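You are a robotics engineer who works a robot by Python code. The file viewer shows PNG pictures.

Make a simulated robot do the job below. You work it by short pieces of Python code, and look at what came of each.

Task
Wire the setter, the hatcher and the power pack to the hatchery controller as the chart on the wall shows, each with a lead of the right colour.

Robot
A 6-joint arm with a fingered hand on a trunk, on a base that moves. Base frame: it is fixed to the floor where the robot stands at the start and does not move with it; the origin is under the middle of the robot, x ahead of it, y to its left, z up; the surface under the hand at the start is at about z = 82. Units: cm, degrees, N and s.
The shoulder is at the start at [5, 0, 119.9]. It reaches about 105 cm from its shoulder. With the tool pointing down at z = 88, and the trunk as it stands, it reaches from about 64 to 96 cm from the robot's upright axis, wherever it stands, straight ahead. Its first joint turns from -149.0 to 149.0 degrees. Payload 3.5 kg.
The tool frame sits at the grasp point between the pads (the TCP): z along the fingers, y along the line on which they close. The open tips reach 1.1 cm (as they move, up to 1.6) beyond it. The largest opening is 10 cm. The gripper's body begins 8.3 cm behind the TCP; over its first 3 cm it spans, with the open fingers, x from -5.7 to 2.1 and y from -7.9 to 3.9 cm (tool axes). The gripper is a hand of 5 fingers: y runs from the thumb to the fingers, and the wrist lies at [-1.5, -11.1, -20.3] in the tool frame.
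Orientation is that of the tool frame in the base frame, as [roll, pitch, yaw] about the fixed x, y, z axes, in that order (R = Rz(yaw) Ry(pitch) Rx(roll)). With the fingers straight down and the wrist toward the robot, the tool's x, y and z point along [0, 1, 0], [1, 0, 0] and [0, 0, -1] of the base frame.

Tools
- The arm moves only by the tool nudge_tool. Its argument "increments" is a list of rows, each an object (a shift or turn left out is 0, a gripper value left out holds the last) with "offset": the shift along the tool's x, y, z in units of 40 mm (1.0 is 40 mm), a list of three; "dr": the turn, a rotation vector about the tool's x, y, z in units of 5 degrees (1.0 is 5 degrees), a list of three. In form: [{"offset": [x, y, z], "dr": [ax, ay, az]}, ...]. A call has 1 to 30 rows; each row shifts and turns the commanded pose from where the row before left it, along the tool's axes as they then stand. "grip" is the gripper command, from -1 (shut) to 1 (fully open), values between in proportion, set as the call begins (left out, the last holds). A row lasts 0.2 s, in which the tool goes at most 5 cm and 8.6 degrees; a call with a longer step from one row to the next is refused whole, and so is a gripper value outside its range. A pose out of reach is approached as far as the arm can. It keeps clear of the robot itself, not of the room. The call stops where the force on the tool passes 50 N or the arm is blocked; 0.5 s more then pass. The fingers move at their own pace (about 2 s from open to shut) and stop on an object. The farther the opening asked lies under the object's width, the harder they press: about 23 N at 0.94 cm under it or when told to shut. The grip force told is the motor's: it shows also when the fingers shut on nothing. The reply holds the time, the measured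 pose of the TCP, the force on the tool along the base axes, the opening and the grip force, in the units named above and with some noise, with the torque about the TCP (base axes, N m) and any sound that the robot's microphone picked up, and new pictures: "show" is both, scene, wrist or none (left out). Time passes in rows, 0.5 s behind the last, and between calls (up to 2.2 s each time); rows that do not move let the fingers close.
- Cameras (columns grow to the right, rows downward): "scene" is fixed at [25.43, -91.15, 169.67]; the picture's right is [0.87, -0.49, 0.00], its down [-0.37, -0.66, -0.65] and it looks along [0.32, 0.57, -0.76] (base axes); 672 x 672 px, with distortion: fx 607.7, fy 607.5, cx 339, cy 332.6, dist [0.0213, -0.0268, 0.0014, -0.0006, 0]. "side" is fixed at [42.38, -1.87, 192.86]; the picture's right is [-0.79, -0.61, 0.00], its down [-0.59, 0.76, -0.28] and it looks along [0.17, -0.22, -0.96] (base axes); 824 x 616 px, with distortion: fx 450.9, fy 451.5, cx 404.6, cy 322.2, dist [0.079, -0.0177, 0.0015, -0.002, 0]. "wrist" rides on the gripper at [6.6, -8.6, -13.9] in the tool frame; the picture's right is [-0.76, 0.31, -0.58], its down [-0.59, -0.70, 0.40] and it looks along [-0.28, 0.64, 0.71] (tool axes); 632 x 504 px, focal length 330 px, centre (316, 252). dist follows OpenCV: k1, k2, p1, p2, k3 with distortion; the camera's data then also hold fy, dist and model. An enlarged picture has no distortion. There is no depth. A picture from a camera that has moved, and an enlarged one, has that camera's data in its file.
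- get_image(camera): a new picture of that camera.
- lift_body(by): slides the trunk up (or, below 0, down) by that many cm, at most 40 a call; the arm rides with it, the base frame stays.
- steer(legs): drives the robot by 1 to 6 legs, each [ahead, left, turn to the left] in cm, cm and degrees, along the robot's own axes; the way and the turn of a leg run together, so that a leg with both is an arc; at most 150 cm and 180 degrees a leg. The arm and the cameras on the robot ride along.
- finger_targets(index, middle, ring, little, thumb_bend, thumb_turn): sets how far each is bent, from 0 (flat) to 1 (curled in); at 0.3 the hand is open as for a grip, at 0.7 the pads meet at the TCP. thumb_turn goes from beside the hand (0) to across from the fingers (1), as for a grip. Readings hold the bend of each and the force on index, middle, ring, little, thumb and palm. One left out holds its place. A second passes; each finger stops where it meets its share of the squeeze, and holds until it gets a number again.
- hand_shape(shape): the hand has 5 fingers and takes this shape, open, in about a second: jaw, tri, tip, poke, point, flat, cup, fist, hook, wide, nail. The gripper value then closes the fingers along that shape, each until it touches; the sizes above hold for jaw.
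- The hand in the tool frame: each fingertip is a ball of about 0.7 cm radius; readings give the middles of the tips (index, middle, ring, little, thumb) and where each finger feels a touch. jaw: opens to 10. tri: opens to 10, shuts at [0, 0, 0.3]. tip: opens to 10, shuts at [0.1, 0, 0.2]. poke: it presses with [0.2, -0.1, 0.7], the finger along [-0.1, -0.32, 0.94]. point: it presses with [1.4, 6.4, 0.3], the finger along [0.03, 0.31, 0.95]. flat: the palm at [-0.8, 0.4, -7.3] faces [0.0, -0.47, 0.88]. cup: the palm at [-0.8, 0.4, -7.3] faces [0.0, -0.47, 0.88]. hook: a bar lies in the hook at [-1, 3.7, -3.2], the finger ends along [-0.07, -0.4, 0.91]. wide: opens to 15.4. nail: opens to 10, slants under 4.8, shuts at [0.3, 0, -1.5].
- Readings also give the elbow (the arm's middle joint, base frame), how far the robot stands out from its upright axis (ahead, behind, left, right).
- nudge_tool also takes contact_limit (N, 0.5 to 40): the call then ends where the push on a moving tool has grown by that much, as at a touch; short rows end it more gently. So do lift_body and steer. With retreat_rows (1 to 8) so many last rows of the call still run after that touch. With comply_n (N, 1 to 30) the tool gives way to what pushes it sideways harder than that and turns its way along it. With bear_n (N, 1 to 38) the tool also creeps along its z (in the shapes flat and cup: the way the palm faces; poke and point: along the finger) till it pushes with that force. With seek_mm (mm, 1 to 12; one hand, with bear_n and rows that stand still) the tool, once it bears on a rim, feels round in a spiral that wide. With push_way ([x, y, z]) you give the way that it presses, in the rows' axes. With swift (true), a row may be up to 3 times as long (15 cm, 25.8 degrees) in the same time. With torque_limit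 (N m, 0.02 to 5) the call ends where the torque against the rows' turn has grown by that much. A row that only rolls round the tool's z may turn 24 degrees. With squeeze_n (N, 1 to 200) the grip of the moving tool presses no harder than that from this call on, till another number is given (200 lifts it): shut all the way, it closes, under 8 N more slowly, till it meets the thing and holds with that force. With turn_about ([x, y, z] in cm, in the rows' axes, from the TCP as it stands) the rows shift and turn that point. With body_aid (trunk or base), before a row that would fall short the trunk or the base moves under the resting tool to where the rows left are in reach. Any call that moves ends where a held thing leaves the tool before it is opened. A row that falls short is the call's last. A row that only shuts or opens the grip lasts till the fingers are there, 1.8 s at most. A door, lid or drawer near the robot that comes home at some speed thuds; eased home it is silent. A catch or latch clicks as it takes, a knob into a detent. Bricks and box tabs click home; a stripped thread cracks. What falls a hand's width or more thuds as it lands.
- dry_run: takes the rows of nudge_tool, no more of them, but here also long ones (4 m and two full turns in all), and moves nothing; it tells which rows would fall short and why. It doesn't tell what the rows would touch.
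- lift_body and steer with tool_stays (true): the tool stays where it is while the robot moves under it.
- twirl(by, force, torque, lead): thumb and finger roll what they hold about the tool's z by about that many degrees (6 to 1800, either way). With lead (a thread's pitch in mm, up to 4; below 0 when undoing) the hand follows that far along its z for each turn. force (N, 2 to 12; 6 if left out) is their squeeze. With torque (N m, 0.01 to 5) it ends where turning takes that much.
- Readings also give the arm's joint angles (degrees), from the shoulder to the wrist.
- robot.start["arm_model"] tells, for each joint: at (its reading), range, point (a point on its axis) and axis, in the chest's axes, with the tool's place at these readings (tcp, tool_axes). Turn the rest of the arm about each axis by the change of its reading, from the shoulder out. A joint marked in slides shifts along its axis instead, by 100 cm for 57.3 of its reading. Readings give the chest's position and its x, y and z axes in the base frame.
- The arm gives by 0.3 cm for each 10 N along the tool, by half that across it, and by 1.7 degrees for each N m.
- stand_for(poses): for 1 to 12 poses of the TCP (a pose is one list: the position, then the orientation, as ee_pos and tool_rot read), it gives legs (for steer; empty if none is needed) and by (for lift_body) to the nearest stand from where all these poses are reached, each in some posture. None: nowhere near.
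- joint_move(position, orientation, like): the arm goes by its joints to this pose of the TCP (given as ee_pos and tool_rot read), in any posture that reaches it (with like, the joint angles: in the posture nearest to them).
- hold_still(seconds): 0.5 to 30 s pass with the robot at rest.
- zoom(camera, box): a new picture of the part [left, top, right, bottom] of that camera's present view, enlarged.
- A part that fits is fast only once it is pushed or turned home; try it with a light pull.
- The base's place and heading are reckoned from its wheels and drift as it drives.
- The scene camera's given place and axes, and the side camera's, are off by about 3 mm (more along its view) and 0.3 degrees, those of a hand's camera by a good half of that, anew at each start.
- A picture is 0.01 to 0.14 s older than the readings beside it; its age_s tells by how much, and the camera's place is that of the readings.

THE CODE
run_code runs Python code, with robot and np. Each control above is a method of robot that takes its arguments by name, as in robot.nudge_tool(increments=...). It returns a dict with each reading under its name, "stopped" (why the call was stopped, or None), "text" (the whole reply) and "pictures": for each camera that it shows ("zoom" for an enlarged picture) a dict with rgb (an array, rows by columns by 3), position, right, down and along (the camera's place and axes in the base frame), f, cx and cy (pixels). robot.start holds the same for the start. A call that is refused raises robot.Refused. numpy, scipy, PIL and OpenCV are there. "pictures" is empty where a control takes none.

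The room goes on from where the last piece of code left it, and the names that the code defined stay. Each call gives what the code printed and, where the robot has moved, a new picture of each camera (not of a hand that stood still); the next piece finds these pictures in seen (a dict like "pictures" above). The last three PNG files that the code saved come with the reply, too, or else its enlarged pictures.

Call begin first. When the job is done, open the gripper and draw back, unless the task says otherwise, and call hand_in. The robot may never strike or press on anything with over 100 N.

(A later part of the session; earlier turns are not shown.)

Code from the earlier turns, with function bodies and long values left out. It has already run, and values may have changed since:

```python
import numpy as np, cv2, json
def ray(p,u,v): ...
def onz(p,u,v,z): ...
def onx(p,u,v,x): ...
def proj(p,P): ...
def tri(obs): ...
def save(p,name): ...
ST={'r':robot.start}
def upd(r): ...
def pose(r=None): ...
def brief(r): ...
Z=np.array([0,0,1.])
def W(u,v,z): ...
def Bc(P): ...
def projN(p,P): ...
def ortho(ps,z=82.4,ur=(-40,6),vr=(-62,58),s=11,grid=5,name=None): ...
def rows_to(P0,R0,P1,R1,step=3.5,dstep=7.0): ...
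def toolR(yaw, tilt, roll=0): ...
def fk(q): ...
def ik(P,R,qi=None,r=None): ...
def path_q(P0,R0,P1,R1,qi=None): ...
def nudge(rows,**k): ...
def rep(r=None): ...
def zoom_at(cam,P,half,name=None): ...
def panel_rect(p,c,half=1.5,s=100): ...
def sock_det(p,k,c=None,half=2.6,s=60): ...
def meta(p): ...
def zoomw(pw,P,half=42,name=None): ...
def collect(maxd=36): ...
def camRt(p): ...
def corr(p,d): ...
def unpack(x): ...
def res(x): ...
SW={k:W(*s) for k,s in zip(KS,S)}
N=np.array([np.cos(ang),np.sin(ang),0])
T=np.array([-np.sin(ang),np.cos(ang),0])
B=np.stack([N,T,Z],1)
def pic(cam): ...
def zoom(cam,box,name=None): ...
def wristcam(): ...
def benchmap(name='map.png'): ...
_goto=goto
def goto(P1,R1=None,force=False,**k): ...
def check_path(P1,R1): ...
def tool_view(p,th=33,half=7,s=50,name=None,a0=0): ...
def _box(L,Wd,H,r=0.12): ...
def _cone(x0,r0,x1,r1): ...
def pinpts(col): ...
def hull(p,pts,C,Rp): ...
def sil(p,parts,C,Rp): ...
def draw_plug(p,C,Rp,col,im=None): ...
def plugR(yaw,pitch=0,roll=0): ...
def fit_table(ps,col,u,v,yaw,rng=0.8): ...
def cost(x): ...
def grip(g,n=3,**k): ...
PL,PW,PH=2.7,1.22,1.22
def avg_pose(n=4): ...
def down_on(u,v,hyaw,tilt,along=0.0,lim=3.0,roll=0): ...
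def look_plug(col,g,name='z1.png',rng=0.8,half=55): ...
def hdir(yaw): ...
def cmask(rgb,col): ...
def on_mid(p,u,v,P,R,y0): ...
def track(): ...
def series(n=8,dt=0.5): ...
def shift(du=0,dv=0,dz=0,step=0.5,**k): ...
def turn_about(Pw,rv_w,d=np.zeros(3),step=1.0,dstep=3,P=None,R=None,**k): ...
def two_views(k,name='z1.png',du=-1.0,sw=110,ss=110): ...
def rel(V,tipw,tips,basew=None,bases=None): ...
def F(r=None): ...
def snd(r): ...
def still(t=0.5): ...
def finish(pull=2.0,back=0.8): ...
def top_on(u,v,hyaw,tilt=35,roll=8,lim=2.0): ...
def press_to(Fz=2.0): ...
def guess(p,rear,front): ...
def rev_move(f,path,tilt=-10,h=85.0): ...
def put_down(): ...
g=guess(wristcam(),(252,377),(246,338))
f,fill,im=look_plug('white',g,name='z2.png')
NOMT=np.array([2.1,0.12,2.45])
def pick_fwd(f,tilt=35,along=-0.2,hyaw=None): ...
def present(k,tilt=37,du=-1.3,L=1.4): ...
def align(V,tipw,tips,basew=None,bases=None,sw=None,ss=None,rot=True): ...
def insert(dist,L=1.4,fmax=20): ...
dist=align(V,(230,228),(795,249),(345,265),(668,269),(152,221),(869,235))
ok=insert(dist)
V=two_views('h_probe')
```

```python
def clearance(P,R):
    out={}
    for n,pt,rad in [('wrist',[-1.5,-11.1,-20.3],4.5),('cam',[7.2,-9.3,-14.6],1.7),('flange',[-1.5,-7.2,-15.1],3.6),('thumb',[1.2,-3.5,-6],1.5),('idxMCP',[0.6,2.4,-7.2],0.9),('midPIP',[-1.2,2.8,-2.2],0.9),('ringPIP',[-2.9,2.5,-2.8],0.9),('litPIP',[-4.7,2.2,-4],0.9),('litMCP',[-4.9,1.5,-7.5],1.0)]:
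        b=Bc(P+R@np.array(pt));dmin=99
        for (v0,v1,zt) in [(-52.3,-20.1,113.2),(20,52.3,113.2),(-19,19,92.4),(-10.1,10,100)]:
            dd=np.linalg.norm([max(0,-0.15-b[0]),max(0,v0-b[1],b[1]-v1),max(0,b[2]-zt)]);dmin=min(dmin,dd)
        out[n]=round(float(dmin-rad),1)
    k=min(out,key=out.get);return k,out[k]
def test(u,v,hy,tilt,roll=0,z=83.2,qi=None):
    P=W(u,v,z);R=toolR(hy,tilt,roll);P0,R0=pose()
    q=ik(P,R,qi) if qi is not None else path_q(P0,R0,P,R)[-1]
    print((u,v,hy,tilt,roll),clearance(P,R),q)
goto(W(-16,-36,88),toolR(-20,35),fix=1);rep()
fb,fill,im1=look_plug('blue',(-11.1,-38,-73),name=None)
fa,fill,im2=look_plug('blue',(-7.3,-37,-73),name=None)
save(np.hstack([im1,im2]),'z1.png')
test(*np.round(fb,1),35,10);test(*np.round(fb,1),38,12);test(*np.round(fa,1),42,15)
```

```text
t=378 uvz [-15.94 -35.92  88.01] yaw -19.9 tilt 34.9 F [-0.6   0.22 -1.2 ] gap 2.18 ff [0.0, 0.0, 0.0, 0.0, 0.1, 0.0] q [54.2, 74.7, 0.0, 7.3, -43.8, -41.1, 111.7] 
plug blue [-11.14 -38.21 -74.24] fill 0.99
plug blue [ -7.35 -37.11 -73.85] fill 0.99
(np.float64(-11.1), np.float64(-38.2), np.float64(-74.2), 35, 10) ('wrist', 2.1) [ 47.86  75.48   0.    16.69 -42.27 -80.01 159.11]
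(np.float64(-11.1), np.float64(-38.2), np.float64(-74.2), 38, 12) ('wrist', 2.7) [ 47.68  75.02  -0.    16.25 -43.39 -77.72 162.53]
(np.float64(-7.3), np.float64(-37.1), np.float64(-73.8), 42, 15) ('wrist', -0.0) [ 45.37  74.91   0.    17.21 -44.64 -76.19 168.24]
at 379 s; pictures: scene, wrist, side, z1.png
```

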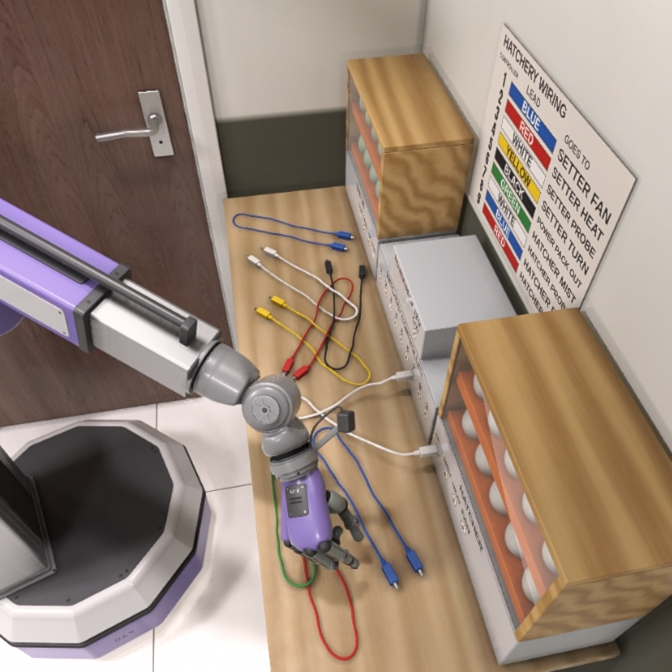

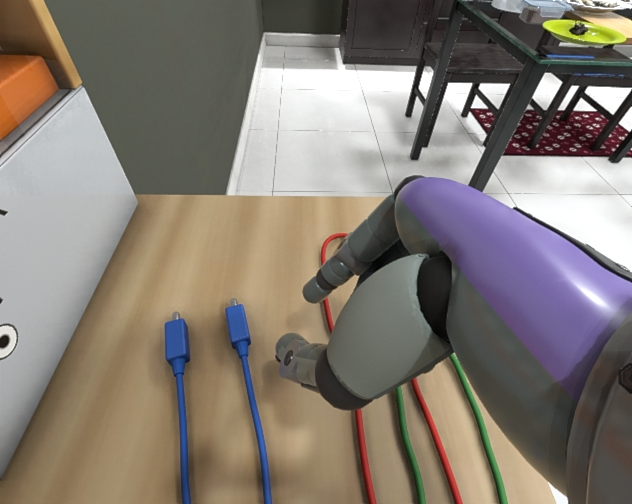

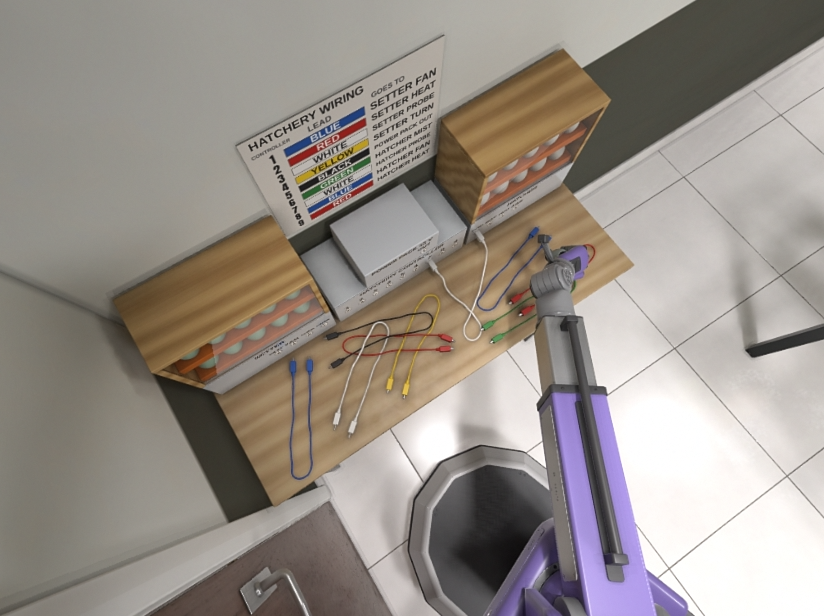

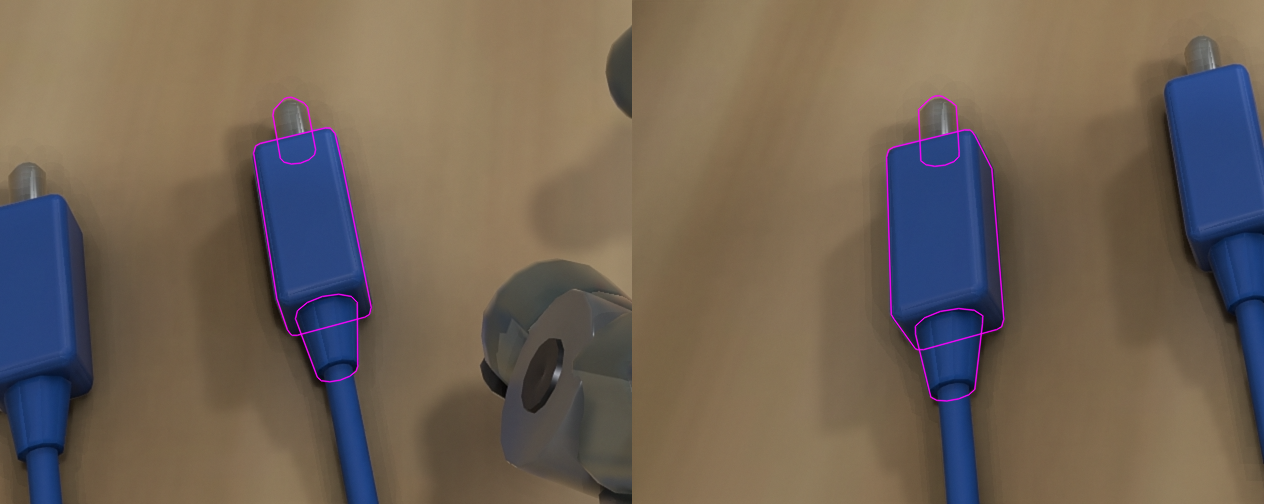

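```python
def pinpts(col):
    L,r=(1.35,0.175) if col=='white' else (0.95,0.25)
    return np.vstack([_cone(PL/2,r,PL/2+L-r*0.7,r),_cone(PL/2+L-r*0.7,r,PL/2+L,r*0.4)])
def pick_fwd(f,tilt=35,along=-0.15,roll=4,lift=2.0):
    hy=f[2];R=toolR(hy,tilt,roll);c=clearance(W(f[0],f[1],83.2),R);print('clear',c);assert c[1]>0.3
    goto(W(f[0],f[1],87.5),R)
    down_on(f[0],f[1],hy,tilt,along=along,roll=roll)
    r=grip(-1,n=6,squeeze_n=200);rep();print(r['fingertips'][0],r['fingertips'][4],r.get('touch'))
    assert min(r['finger forces'][0],r['finger forces'][4])>3
    shift(dz=lift,step=0.6)
def carry(pts,tilt=37,step=1.5):
    for w in pts:
        r=goto(W(*w[:3]),toolR(w[3],tilt),step=step,dstep=5,contact_limit=6);rep()
        assert not r['stopped']
def present(k,tilt=37,du=-1.3,L=0.95,over=0):
    R=toolR(0,tilt);tipT=NOMT+(L-1.25)*np.array([0.82,0,0.57])
    P=SW[k]+N*du-R@tipT
    r=goto(P-N*1.5+Z*over,R,step=1.5,dstep=5,contact_limit=6);assert not r['stopped']
    goto(P,R,step=0.7,fix=1);still(2.0);rep()
    return two_views(k,du=-1.3)
def finish(pull=2.0,g=-0.62):
    log=[]
    for i in range(12):
        f0=F()[0]
        if f0>pull*0.8: break
        shift(du=-float(np.clip((pull-f0)/24,0.06,0.4)),step=0.15);still();log.append((round(float(Bc(pose()[0])[0]),2),round(float(F()[0]),1)))
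    print('pull',log)
    shift(du=max(0,F()[0])/16,step=0.15);still();print('rest F',F())
    r=grip(g,n=4);print(snd(r),r['finger forces'],r['finger_gap'])
    r=shift(du=-0.3,dz=1.6,step=0.4);print(r['finger forces'],snd(r));shift(du=-2.5,dz=3.0,step=1.0);grip(-0.2,n=2);grip(-0.56);rep()
pick_fwd(fb,tilt=38,roll=6)
carry([(-14,-36,88,-40),(-13,-24,90,-5),(-8,-12,90,0)],tilt=39)
V=present('8',tilt=39)
```

```text
clear ('wrist', 1.1)
STOP stopped in row 9: the force on the tool changed by as much as was asked; the commanded pose now lies on the row's line, as far along as the tool got
t=386 uvz [-11.28 -37.86  83.37] yaw -74.4 tilt 37.6 F [0.19 0.38 1.2 ] gap 2.22 ff [0.7, 0.0, 0.0, 0.0, 0.0, 0.1] q [46.6, 74.8, 0.0, 16.9, -46.8, -82.1, 161.1] stopped in row 9: the force on the tool changed by as much as was asked; the commanded pose now lies on the row's line, as far along as the tool got
err [-0.02 -0.  ] touch [[-0.52, 2.16, 1.03], None, None, None, None]
t=388 uvz [-11.26 -37.88  83.35] yaw -74.3 tilt 37.6 F [0.14 0.09 0.12] gap 0.79 ff [20.2, 0.0, 0.0, 0.0, 20.2, 0.1] q [46.7, 74.8, 0.0, 16.9, -46.8, -82.1, 161.1] 
[0.11, 1.43, 0.3] [0.03, -0.72, 0.26] [[0.06, 1.11, 0.37], None, None, None, [0.12, -0.17, 0.24]]
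t=392 uvz [-14.2  -36.    87.98] yaw -39.5 tilt 39.2 F [ 0.22  0.6  -0.1 ] gap 0.77 ff [21.5, 0.0, 0.1, 0.2, 21.7, 0.0] q [48.7, 74.7, 0.0, 9.6, -54.2, -56.9, 137.0] 
t=397 uvz [-13.02 -24.13  90.02] yaw -5.2 tilt 39.0 F [ 0.45 -0.69  0.2 ] gap 0.77 ff [21.4, 0.0, 0.1, 0.0, 21.4, 0.0] q [46.7, 74.0, 0.0, 3.6, -41.6, -32.9, 108.0] 
t=403 uvz [ -7.93 -11.82  90.05] yaw -0.2 tilt 38.8 F [-0.79 -0.16 -0.1 ] gap 0.73 ff [21.3, 0.1, 0.1, 0.0, 21.2, 0.0] q [33.9, 74.0, 0.0, 3.4, -46.3, -38.0, 116.6] 
t=408 uvz [ -4.44 -11.8   87.02] yaw 0.1 tilt 38.8 F [ 0.17 -0.01 -0.18] gap 0.68 ff [21.2, 0.0, 0.0, 0.1, 21.1, 0.0] q [32.9, 72.2, 0.0, 5.8, -48.5, -37.5, 119.7] 
socket px [145.86 217.27] [870.54 231.54] 0.88 0.79 tri [-0.05 -0.04  0.03]
at 408 s; pictures: scene, wrist, side, z1.png
```

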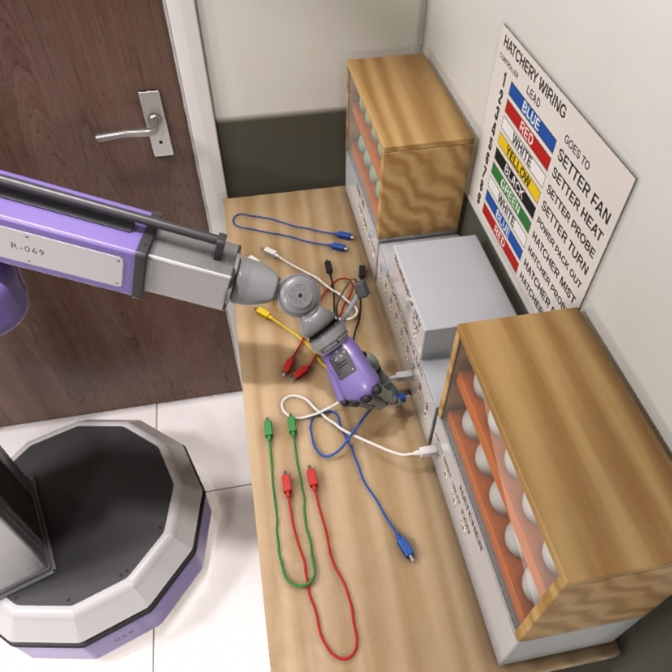

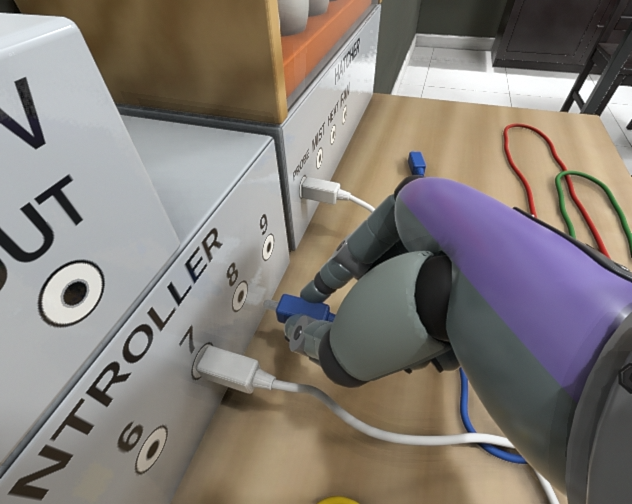

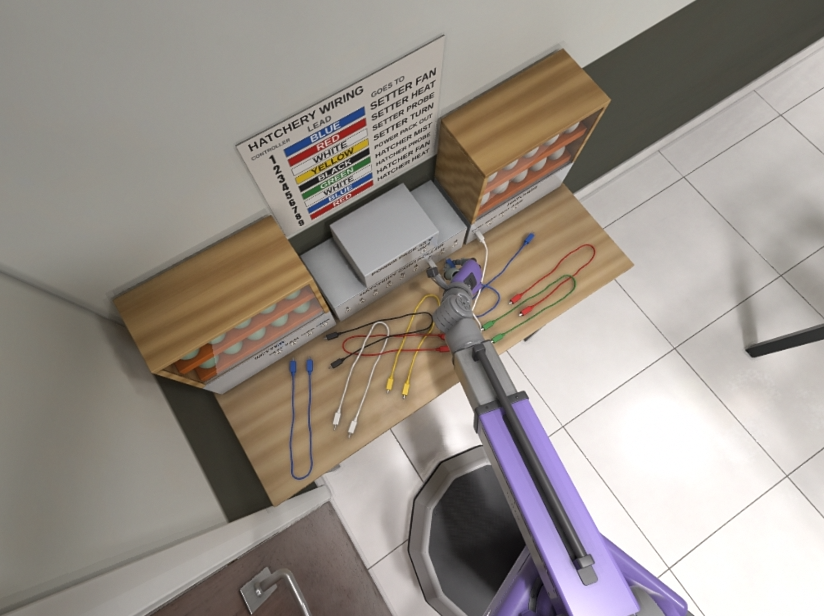

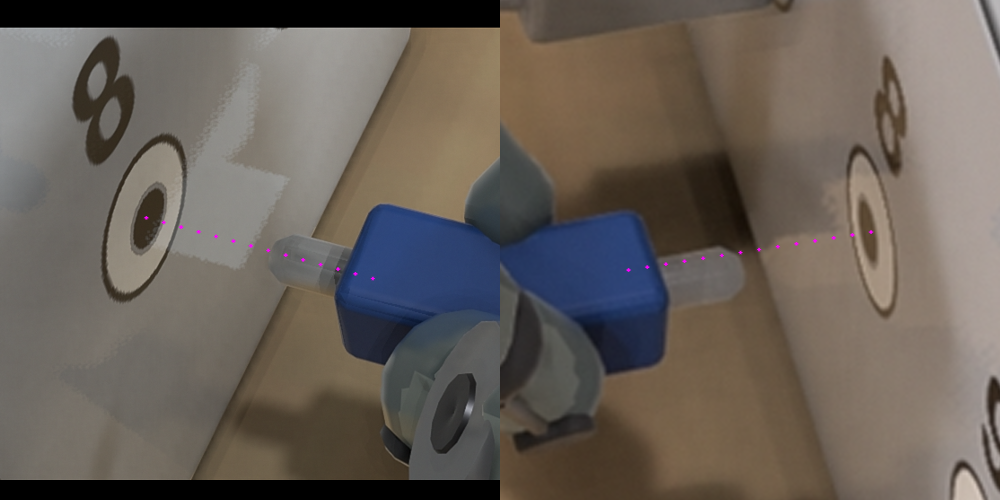

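```python
def seated_view(k,name='z1.png'):
    V=two_views(k,name=None);save(np.hstack([q['rgb'] for q in V])[60:420],name)
dist=align(V,(269,256),(745,271),(349,275),(662,284),(150,218),(869,234),rot=False)
ok=insert(dist)
seated_view('8')
if ok:
    finish();goto(W(-12,-20,93),toolR(0,35));goto(W(-14,-33,89),toolR(-10,35),fix=1);rep()
```

```text
tip-socket [-1.32 -0.06 -0.23] e [0.03, 0.03] len 0.90 yaw 1.0 pitch -1.6 e [0.04, 0.04]
entry: in by 0.49 [-3.59  0.25  0.33] None
[(0.53, -5.3), (0.68, -8.0), (0.54, -8.5), (0.73, -11.0), (1.19, -8.5), ['heard: snap'], (1.2, -11.7)] F [-11.73   2.09   0.78]
socket px [161.57 267.94] [844.4  235.89] 0.15 0.21 tri [ 0.03  0.24 -0.41]
pull [(-1.99, -4.8), (-2.14, 1.4), (-2.12, 2.2)]
rest F [-0.08  0.36  0.76]
[] [0.1, 0.1, 0.0, 0.0, 0.7, 0.1] 1.83
[0.1, 0.0, 0.0, 0.1, 0.0, 0.0] []
t=436 uvz [ -4.84 -11.61  91.76] yaw 0.2 tilt 38.7 F [-0.15 -0.03 -0.07] gap 2.19 ff [0.0, 0.0, 0.0, 0.0, 0.1, 0.0] q [32.9, 76.5, 0.0, 4.7, -44.6, -40.3, 114.6] 
t=439 uvz [-13.87 -33.17  89.12] yaw -9.9 tilt 34.7 F [-0.16 -0.47 -0.2 ] gap 2.19 ff [0.0, 0.0, 0.0, 0.0, 0.0, 0.0] q [53.5, 75.4, 0.0, 6.5, -37.0, -35.8, 99.8]
at 439 s; pictures: scene, wrist, side, z1.png
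```

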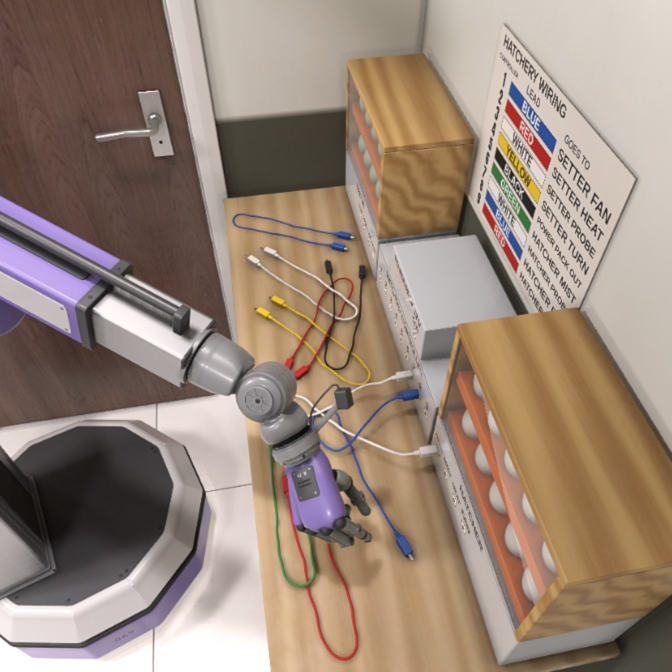

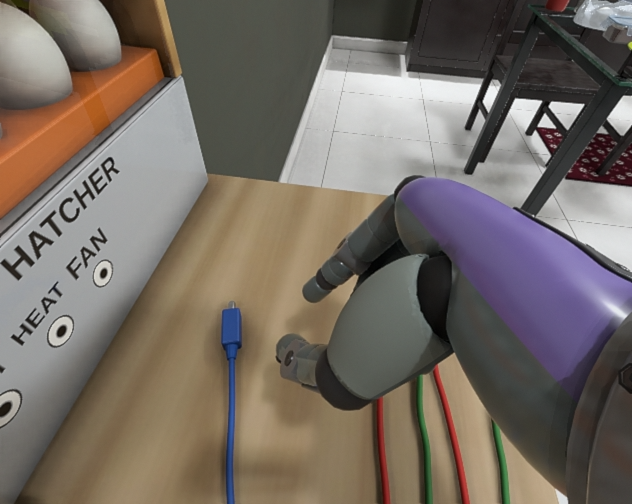

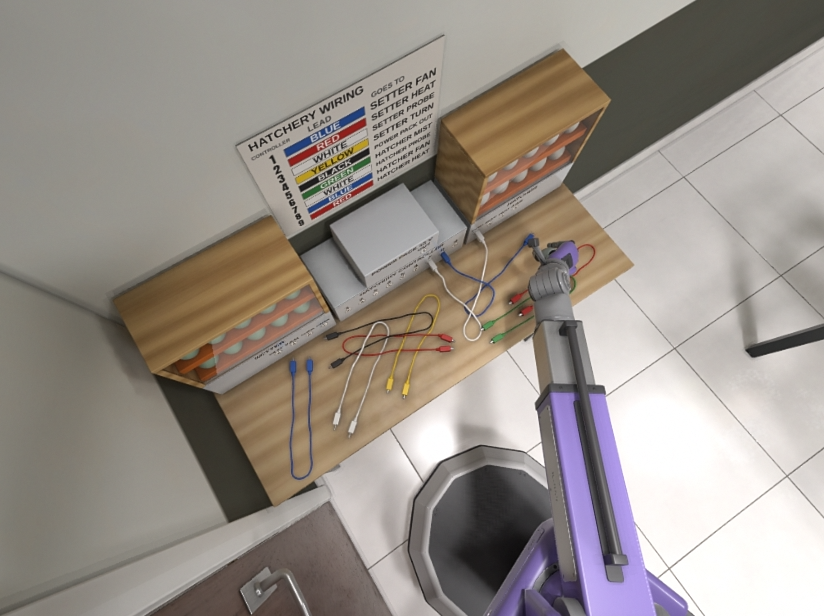

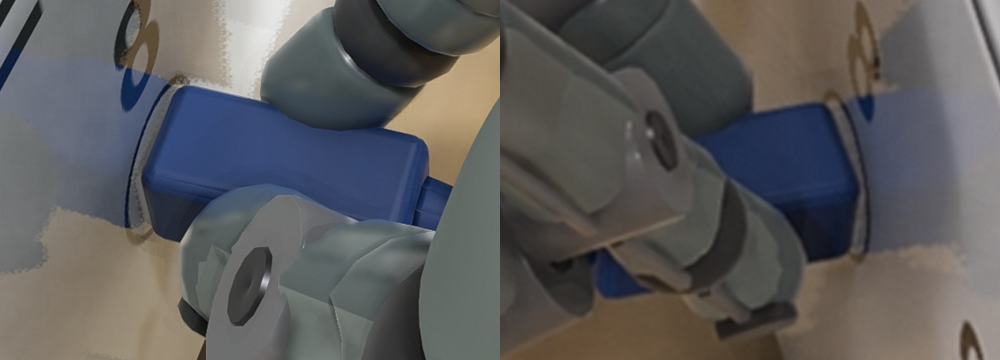

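```python
g=guess(wristcam(),(232,345),(232,310));print(np.array(g))
f,fill,im=look_plug('blue',g,name=None);assert fill>0.9
test(*np.round(f,1),40,6)
def rev_move(f,path,tilt=-10,h=85.0):
    hy=(f[2]+180+90)%360-90
    c=clearance(W(f[0],f[1],83.2),toolR(hy,tilt));print(c);assert c[1]>0.3
    goto(W(f[0],f[1],88),toolR(hy,tilt))
    down_on(f[0],f[1],hy,tilt)
    grip(-1,n=4,squeeze_n=12);rep();assert min(ST['r']['finger forces'][0],ST['r']['finger forces'][4])>1
    shift(dz=h-83.2,step=0.6)
    for w in path:
        goto(W(w[0],w[1],h),toolR(w[2],tilt),step=1.5,dstep=5);rep()
    put_down()
goto(W(-13,-33,89),toolR(60,10))
rev_move(f,[(-15.5,-31,125),(-11.5,-31.5,150)])
goto(W(-15,-32,89),toolR(70,15));goto(W(-16,-31,88.5),toolR(-15,35),fix=1);rep()
f,fill,im=look_plug('blue',(-11.8,-32,-55),rng=1.6,name='z2.png')
```

```text
[ -7.92 -35.12 -72.44]
plug blue [ -8.11 -34.88 -72.5 ] fill 0.99
(np.float64(-8.1), np.float64(-34.9), np.float64(-72.5), 40, 6) ('wrist', -1.0) [ 43.27  74.39   0.    17.39 -48.2  -82.51 163.9 ]
('litPIP', 3.8)
STOP stopped in row 10: the force on the tool changed by as much as was asked; the commanded pose now lies on the row's line, as far along as the tool got
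t=449 uvz [ -8.1  -34.79  83.25] yaw 107.5 tilt -9.7 F [-0.79 -0.16  0.5 ] gap 2.19 ff [0.1, 0.0, 0.0, 0.0, 0.4, 0.1] q [61.7, 77.2, 0.0, 14.7, 33.9, -54.6, -78.3] stopped in row 10: the force on the tool changed by as much as was asked; the commanded pose now lies on the row's line, as far along as the tool got
err [0.01 0.09] touch [None, None, None, None, [0.42, -2.07, 1.21]]
t=451 uvz [ -8.08 -34.78  83.26] yaw 107.4 tilt -9.8 F [-0.55 -0.3   1.5 ] gap 1.5 ff [9.4, 0.0, 0.1, 0.0, 9.6, 0.1] q [61.7, 77.2, 0.0, 14.7, 34.0, -54.6, -78.3] 
t=454 uvz [-15.49 -30.87  84.94] yaw 125.1 tilt -10.3 F [-0.03  0.41  0.5 ] gap 1.0 ff [4.5, 0.1, 0.1, 0.1, 4.4, 0.0] q [65.1, 77.6, 0.0, 11.6, 38.6, -66.8, -97.2] 
t=455 uvz [-11.72 -31.59  84.98] yaw 150.0 tilt -10.3 F [-0.45  0.69 -1.1 ] gap 0.99 ff [3.9, 0.0, 0.0, 0.0, 3.8, 0.0] q [63.8, 79.0, 0.0, 16.2, 38.6, -82.5, -115.0] 
STOP stopped in row 7: the force on the tool changed by as much as was asked; the commanded pose now lies on the row's line, as far along as the tool got
t=458 uvz [-11.72 -31.59  83.36] yaw 149.9 tilt -10.3 F [0.06 0.44 0.7 ] gap 0.88 ff [6.4, 0.1, 0.0, 0.0, 6.7, 0.0] q [63.8, 77.7, 0.0, 16.3, 38.7, -81.5, -115.8] stopped in row 7: the force on the tool changed by as much as was asked; the commanded pose now lies on the row's line, as far along as the tool got
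t=473 uvz [-16.06 -31.05  88.32] yaw -15.2 tilt 34.8 F [0.44 0.89 0.  ] gap 2.49 ff [0.1, 0.0, 0.0, 0.0, 0.0, 0.1] q [51.4, 74.1, 0.0, 5.3, -43.3, -39.5, 109.9] 
plug blue [-11.69 -32.49 -69.92] fill 0.99
at 473 s; pictures: scene, wrist, side, z2.png
```

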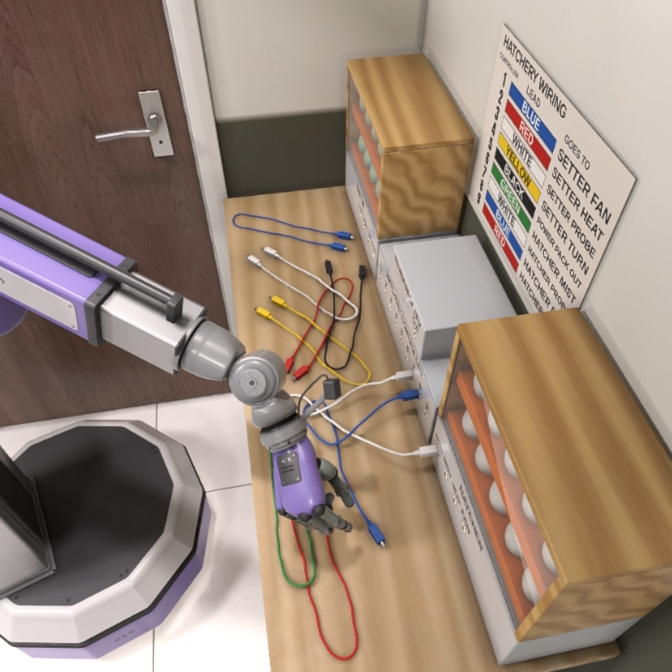

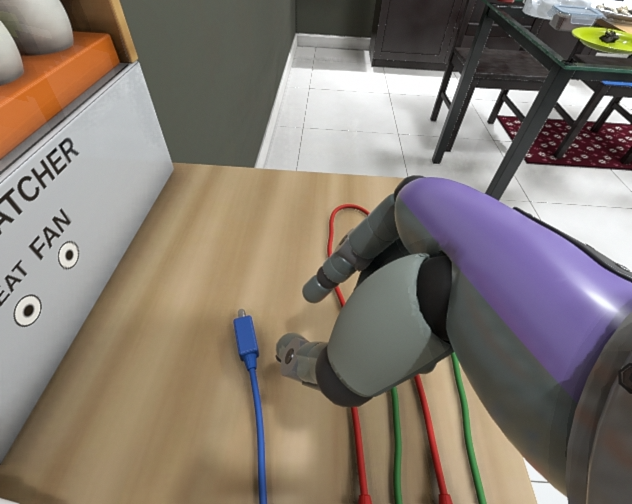

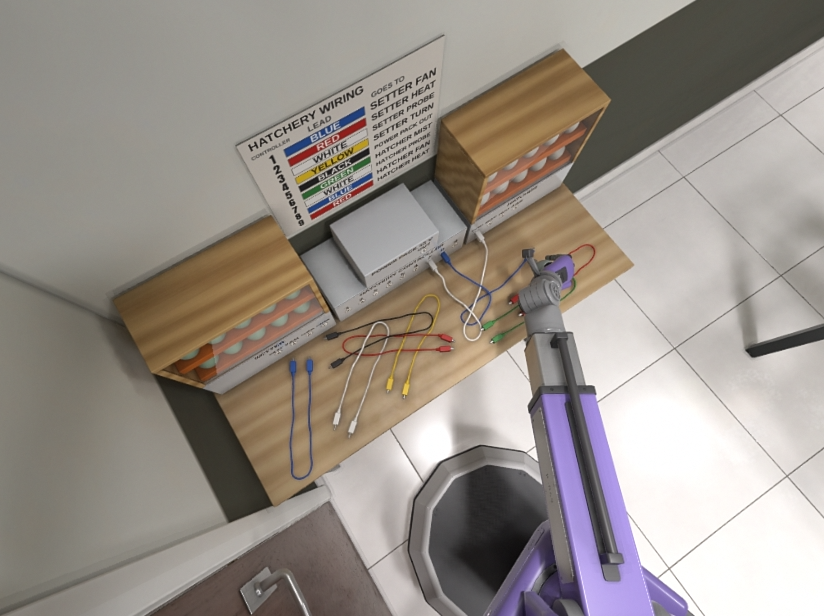

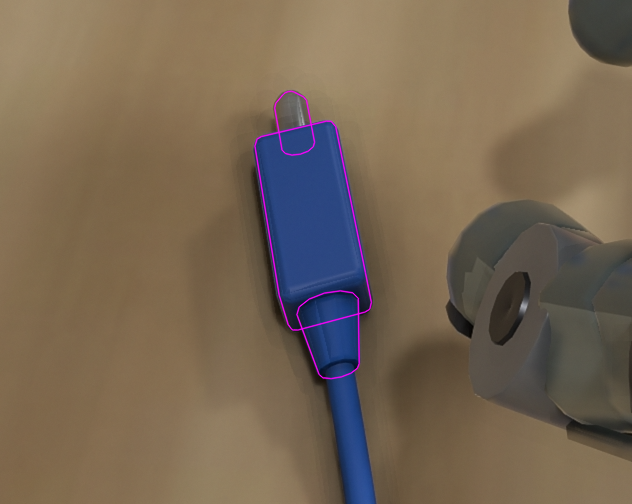

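```python
pick_fwd(f,tilt=37,roll=5)
carry([(-11,-34,87,-20)],tilt=38)
V=present('h_fan',tilt=38)
```

```text
clear ('wrist', 3.4)
STOP stopped in row 9: the force on the tool changed by as much as was asked; the commanded pose now lies on the row's line, as far along as the tool got
t=480 uvz [-11.63 -32.3   83.37] yaw -70.1 tilt 37.0 F [0.35 0.54 0.  ] gap 2.61 ff [1.0, 0.1, 0.1, 0.0, 0.0, 0.0] q [42.9, 74.0, 0.0, 14.7, -46.9, -82.0, 160.6] stopped in row 9: the force on the tool changed by as much as was asked; the commanded pose now lies on the row's line, as far along as the tool got
err [ 0.21 -0.15] touch [[-0.49, 2.1, 0.98], None, None, None, None]
t=483 uvz [-11.62 -32.3   83.34] yaw -70.1 tilt 37.0 F [-0.    0.17  0.18] gap 0.98 ff [21.5, 0.1, 0.0, 0.0, 21.7, 0.0] q [42.9, 73.9, 0.0, 14.7, -46.9, -82.0, 160.6] 
[0.07, 1.28, 0.37] [-0.08, -0.8, 0.17] [[0.1, 0.86, 0.28], None, None, None, [0.13, -0.43, 0.17]]
t=487 uvz [-11.1  -34.03  87.06] yaw -19.9 tilt 37.6 F [ 0.13 -0.38 -0.4 ] gap 0.97 ff [20.5, 0.0, 0.0, 0.1, 20.6, 0.1] q [50.1, 73.8, 0.0, 8.8, -48.5, -41.4, 119.6] 
t=494 uvz [ -4.29 -35.22  87.25] yaw -0.3 tilt 38.0 F [-0.08  0.09 -0.18] gap 0.93 ff [20.2, 0.0, 0.0, 0.0, 20.4, 0.0] q [53.0, 74.9, 0.0, 11.3, -28.3, -28.1, 88.7] 
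socket px [144.43 219.21] [869.91 227.01] 0.91 0.85 tri [-0.04 -0.02  0.02]
at 493 s; pictures: scene, wrist, side, z1.png
```

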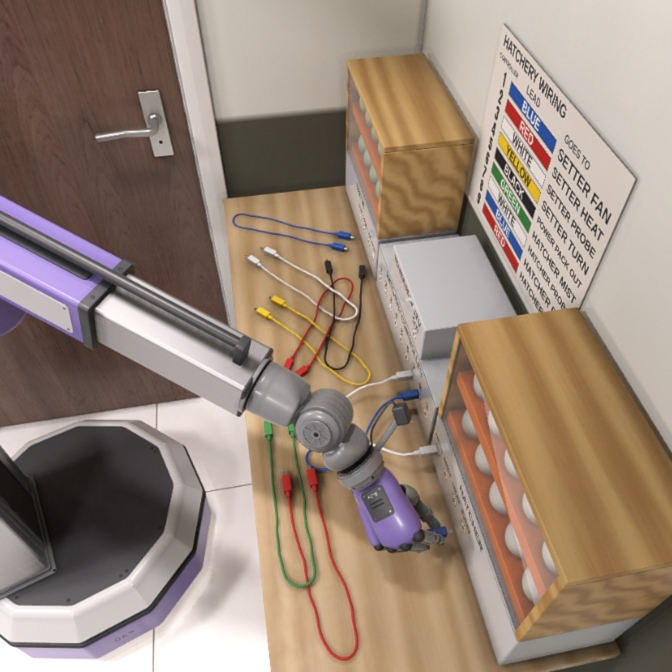

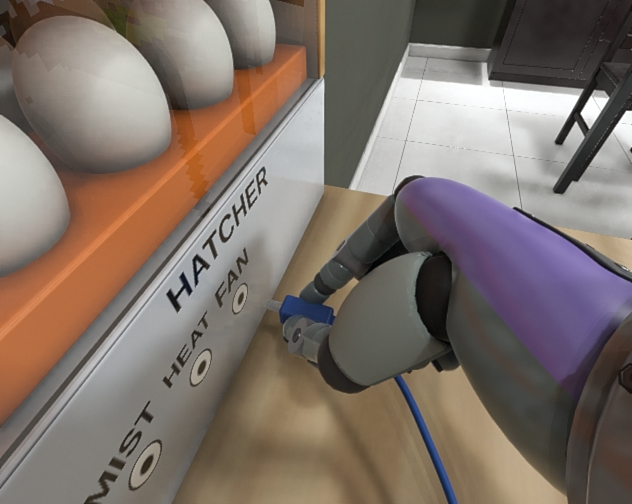

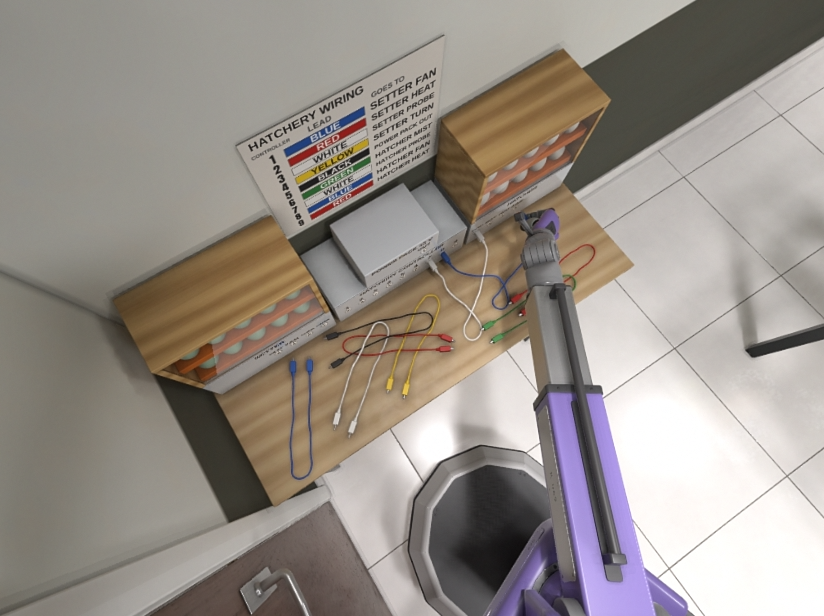

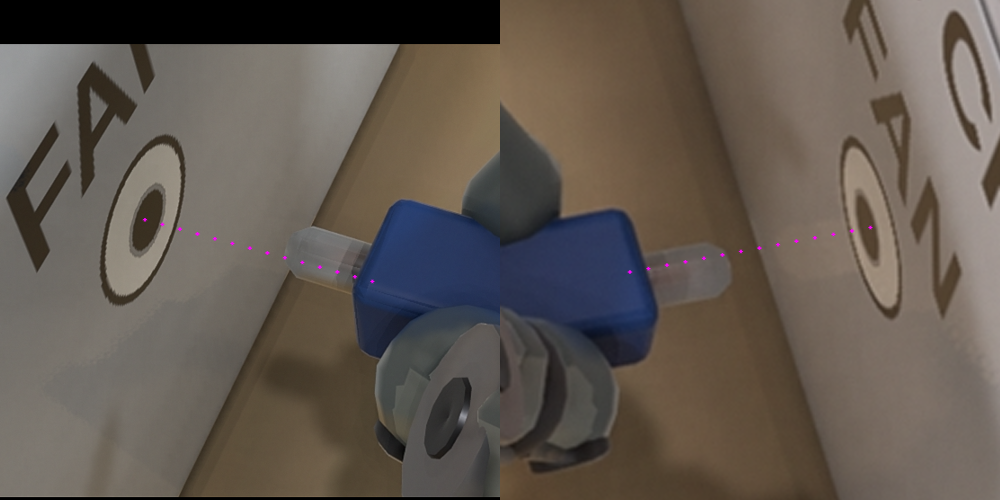

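```python
dist=align(V,(286,248),(732,267),(368,268),(650,281),(149,220),(868,229),rot=False)
ok=insert(dist)
seated_view('h_fan')
if ok:
    finish();goto(W(-12,-40,96),toolR(30,25));goto(W(-20,-48,100),toolR(70,15));rep();benchmap()
```

```text
tip-socket [-1.51 -0.12 -0.02] e [0.05, 0.05] len 0.91 yaw 0.2 pitch -2.6 e [0.07, 0.07]
entry: in by 0.27 [-3.45  0.9   0.07] None
[(0.34, -4.6), (0.36, -5.9), (0.55, -7.2), (0.74, -8.7), (0.74, -11.5), (0.9, -9.2), ['heard: snap']] F [-9.19 -0.49  0.08]
socket px [164.26 216.79] [841.73 231.44] 0.4 0.34 tri [-0.04 -0.04  0.13]
pull [(-1.79, -4.1), (-1.96, 1.3), (-1.98, 3.9)]
rest F [-0.78  1.22 -0.16]
[] [0.0, 0.0, 0.0, 0.0, 0.0, 0.0] 1.97
[0.0, 0.0, 0.0, 0.0, 0.0, 0.1] []
t=520 uvz [ -4.8  -34.93  91.92] yaw -0.4 tilt 38.0 F [-0.09 -0.23  0.  ] gap 2.16 ff [0.0, 0.1, 0.0, 0.0, 0.1, 0.0] q [53.1, 78.8, 0.0, 10.4, -25.1, -31.5, 84.9] 
t=524 uvz [-19.96 -48.    99.68] yaw 70.0 tilt 15.0 F [ 0.13  0.25 -0.4 ] gap 2.19 ff [0.0, 0.0, 0.1, 0.0, 0.0, 0.0] q [76.9, 89.4, 0.0, 15.0, 34.7, -69.3, -39.8]
at 524 s; pictures: scene, wrist, side, z1.png, map.png
```

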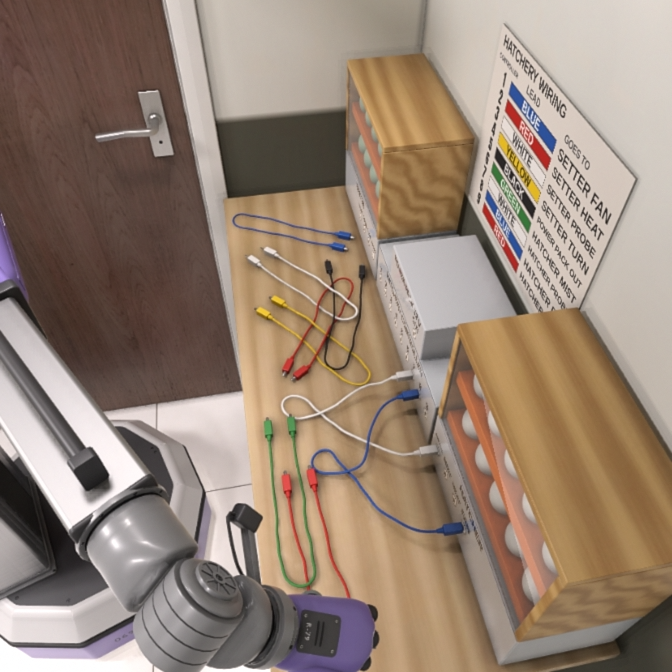

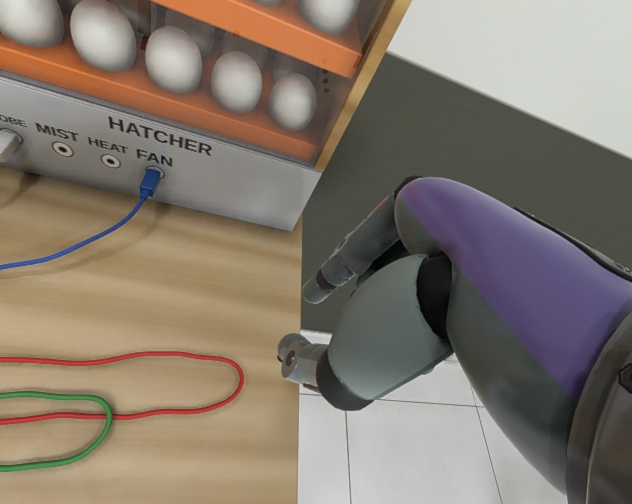

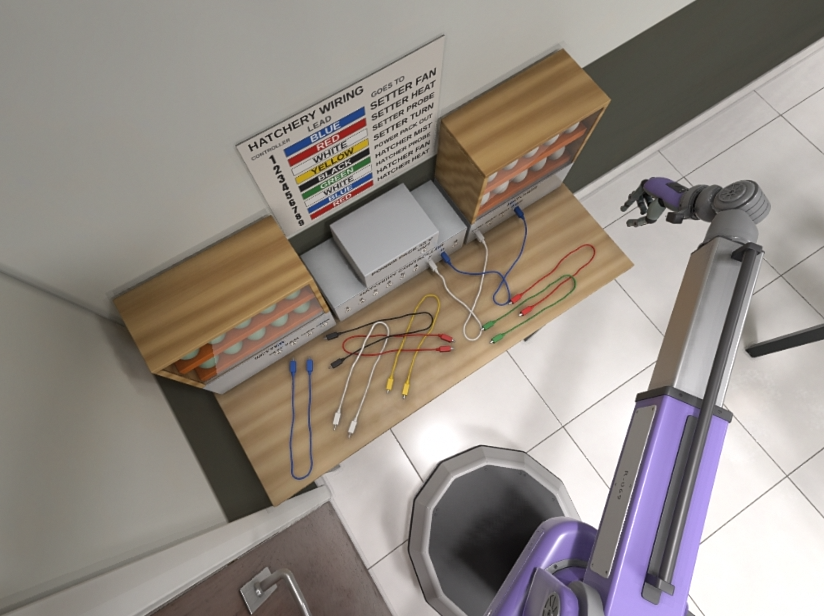

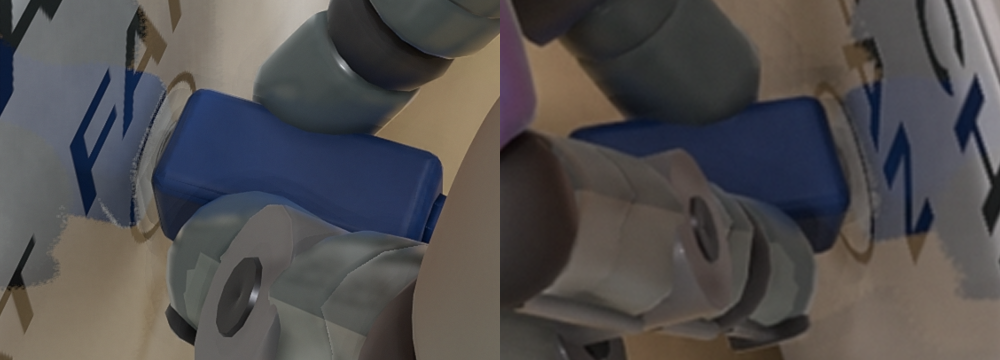

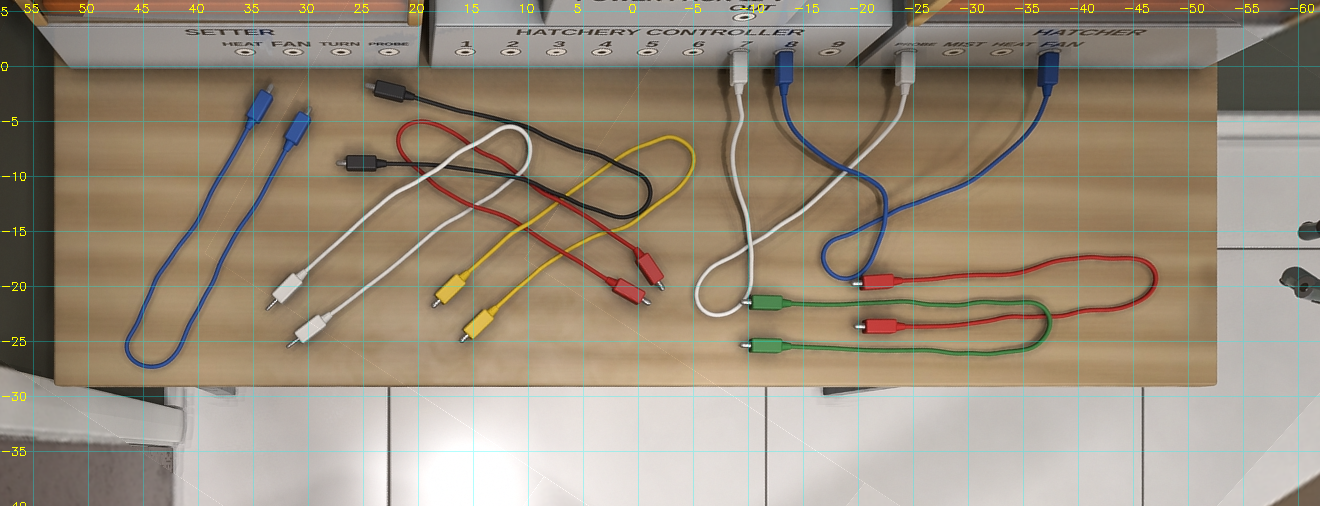

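```python
def gapview(ks,cols,name='z1.png',cam='wrist'):
    ims=[]
    for k,col in zip(ks,cols):
        c=SW[k]-N*0.8
        p=zoomw(wristcam(),c,42) if cam=='wrist' else zoom_at(cam,c,56)
        u,v=proj(p,c);sc=p['f']/((c-p['position'])@p['along']);z=330/(3.3*sc)
        M=np.array([[z,0,165-z*u],[0,z,165-z*v]])
        q=dict(p);q['rgb']=cv2.warpAffine(p['rgb'],M,(330,330),flags=cv2.INTER_CUBIC);q['f']=p['f']*z;q['cx']=p['cx']*z+M[0,2];q['cy']=p['cy']*z+M[1,2]
        im=q['rgb'].copy();cv2.putText(im,k,(5,20),0,0.7,(255,255,0),2);ims.append(im)
    im=np.hstack(ims)
    if name: save(im,name)
    return im
goto(W(-12,-40,96),toolR(20,30));goto(W(-5,-39,93),toolR(0,33));rep()
a=gapview(['h_fan'],['blue'],None)
goto(W(-5,-26.5,93),toolR(0,33));b=gapview(['h_probe'],['white'],None)
goto(W(-5,-15.7,93),toolR(0,33));c=gapview(['8','7'],['blue','white'],None)
save(np.hstack([a,b,c]),'z1.png')
```

```text
t=528 uvz [ -4.92 -38.74  93.04] yaw -0.1 tilt 33.1 F [ 0.35 -0.09  0.3 ] gap 2.18 ff [0.0, 0.1, 0.1, 0.0, 0.0, 0.1] q [55.1, 81.1, 0.0, 11.8, -22.8, -36.4, 78.0]
at 530 s; pictures: scene, wrist, side, z1.png
```

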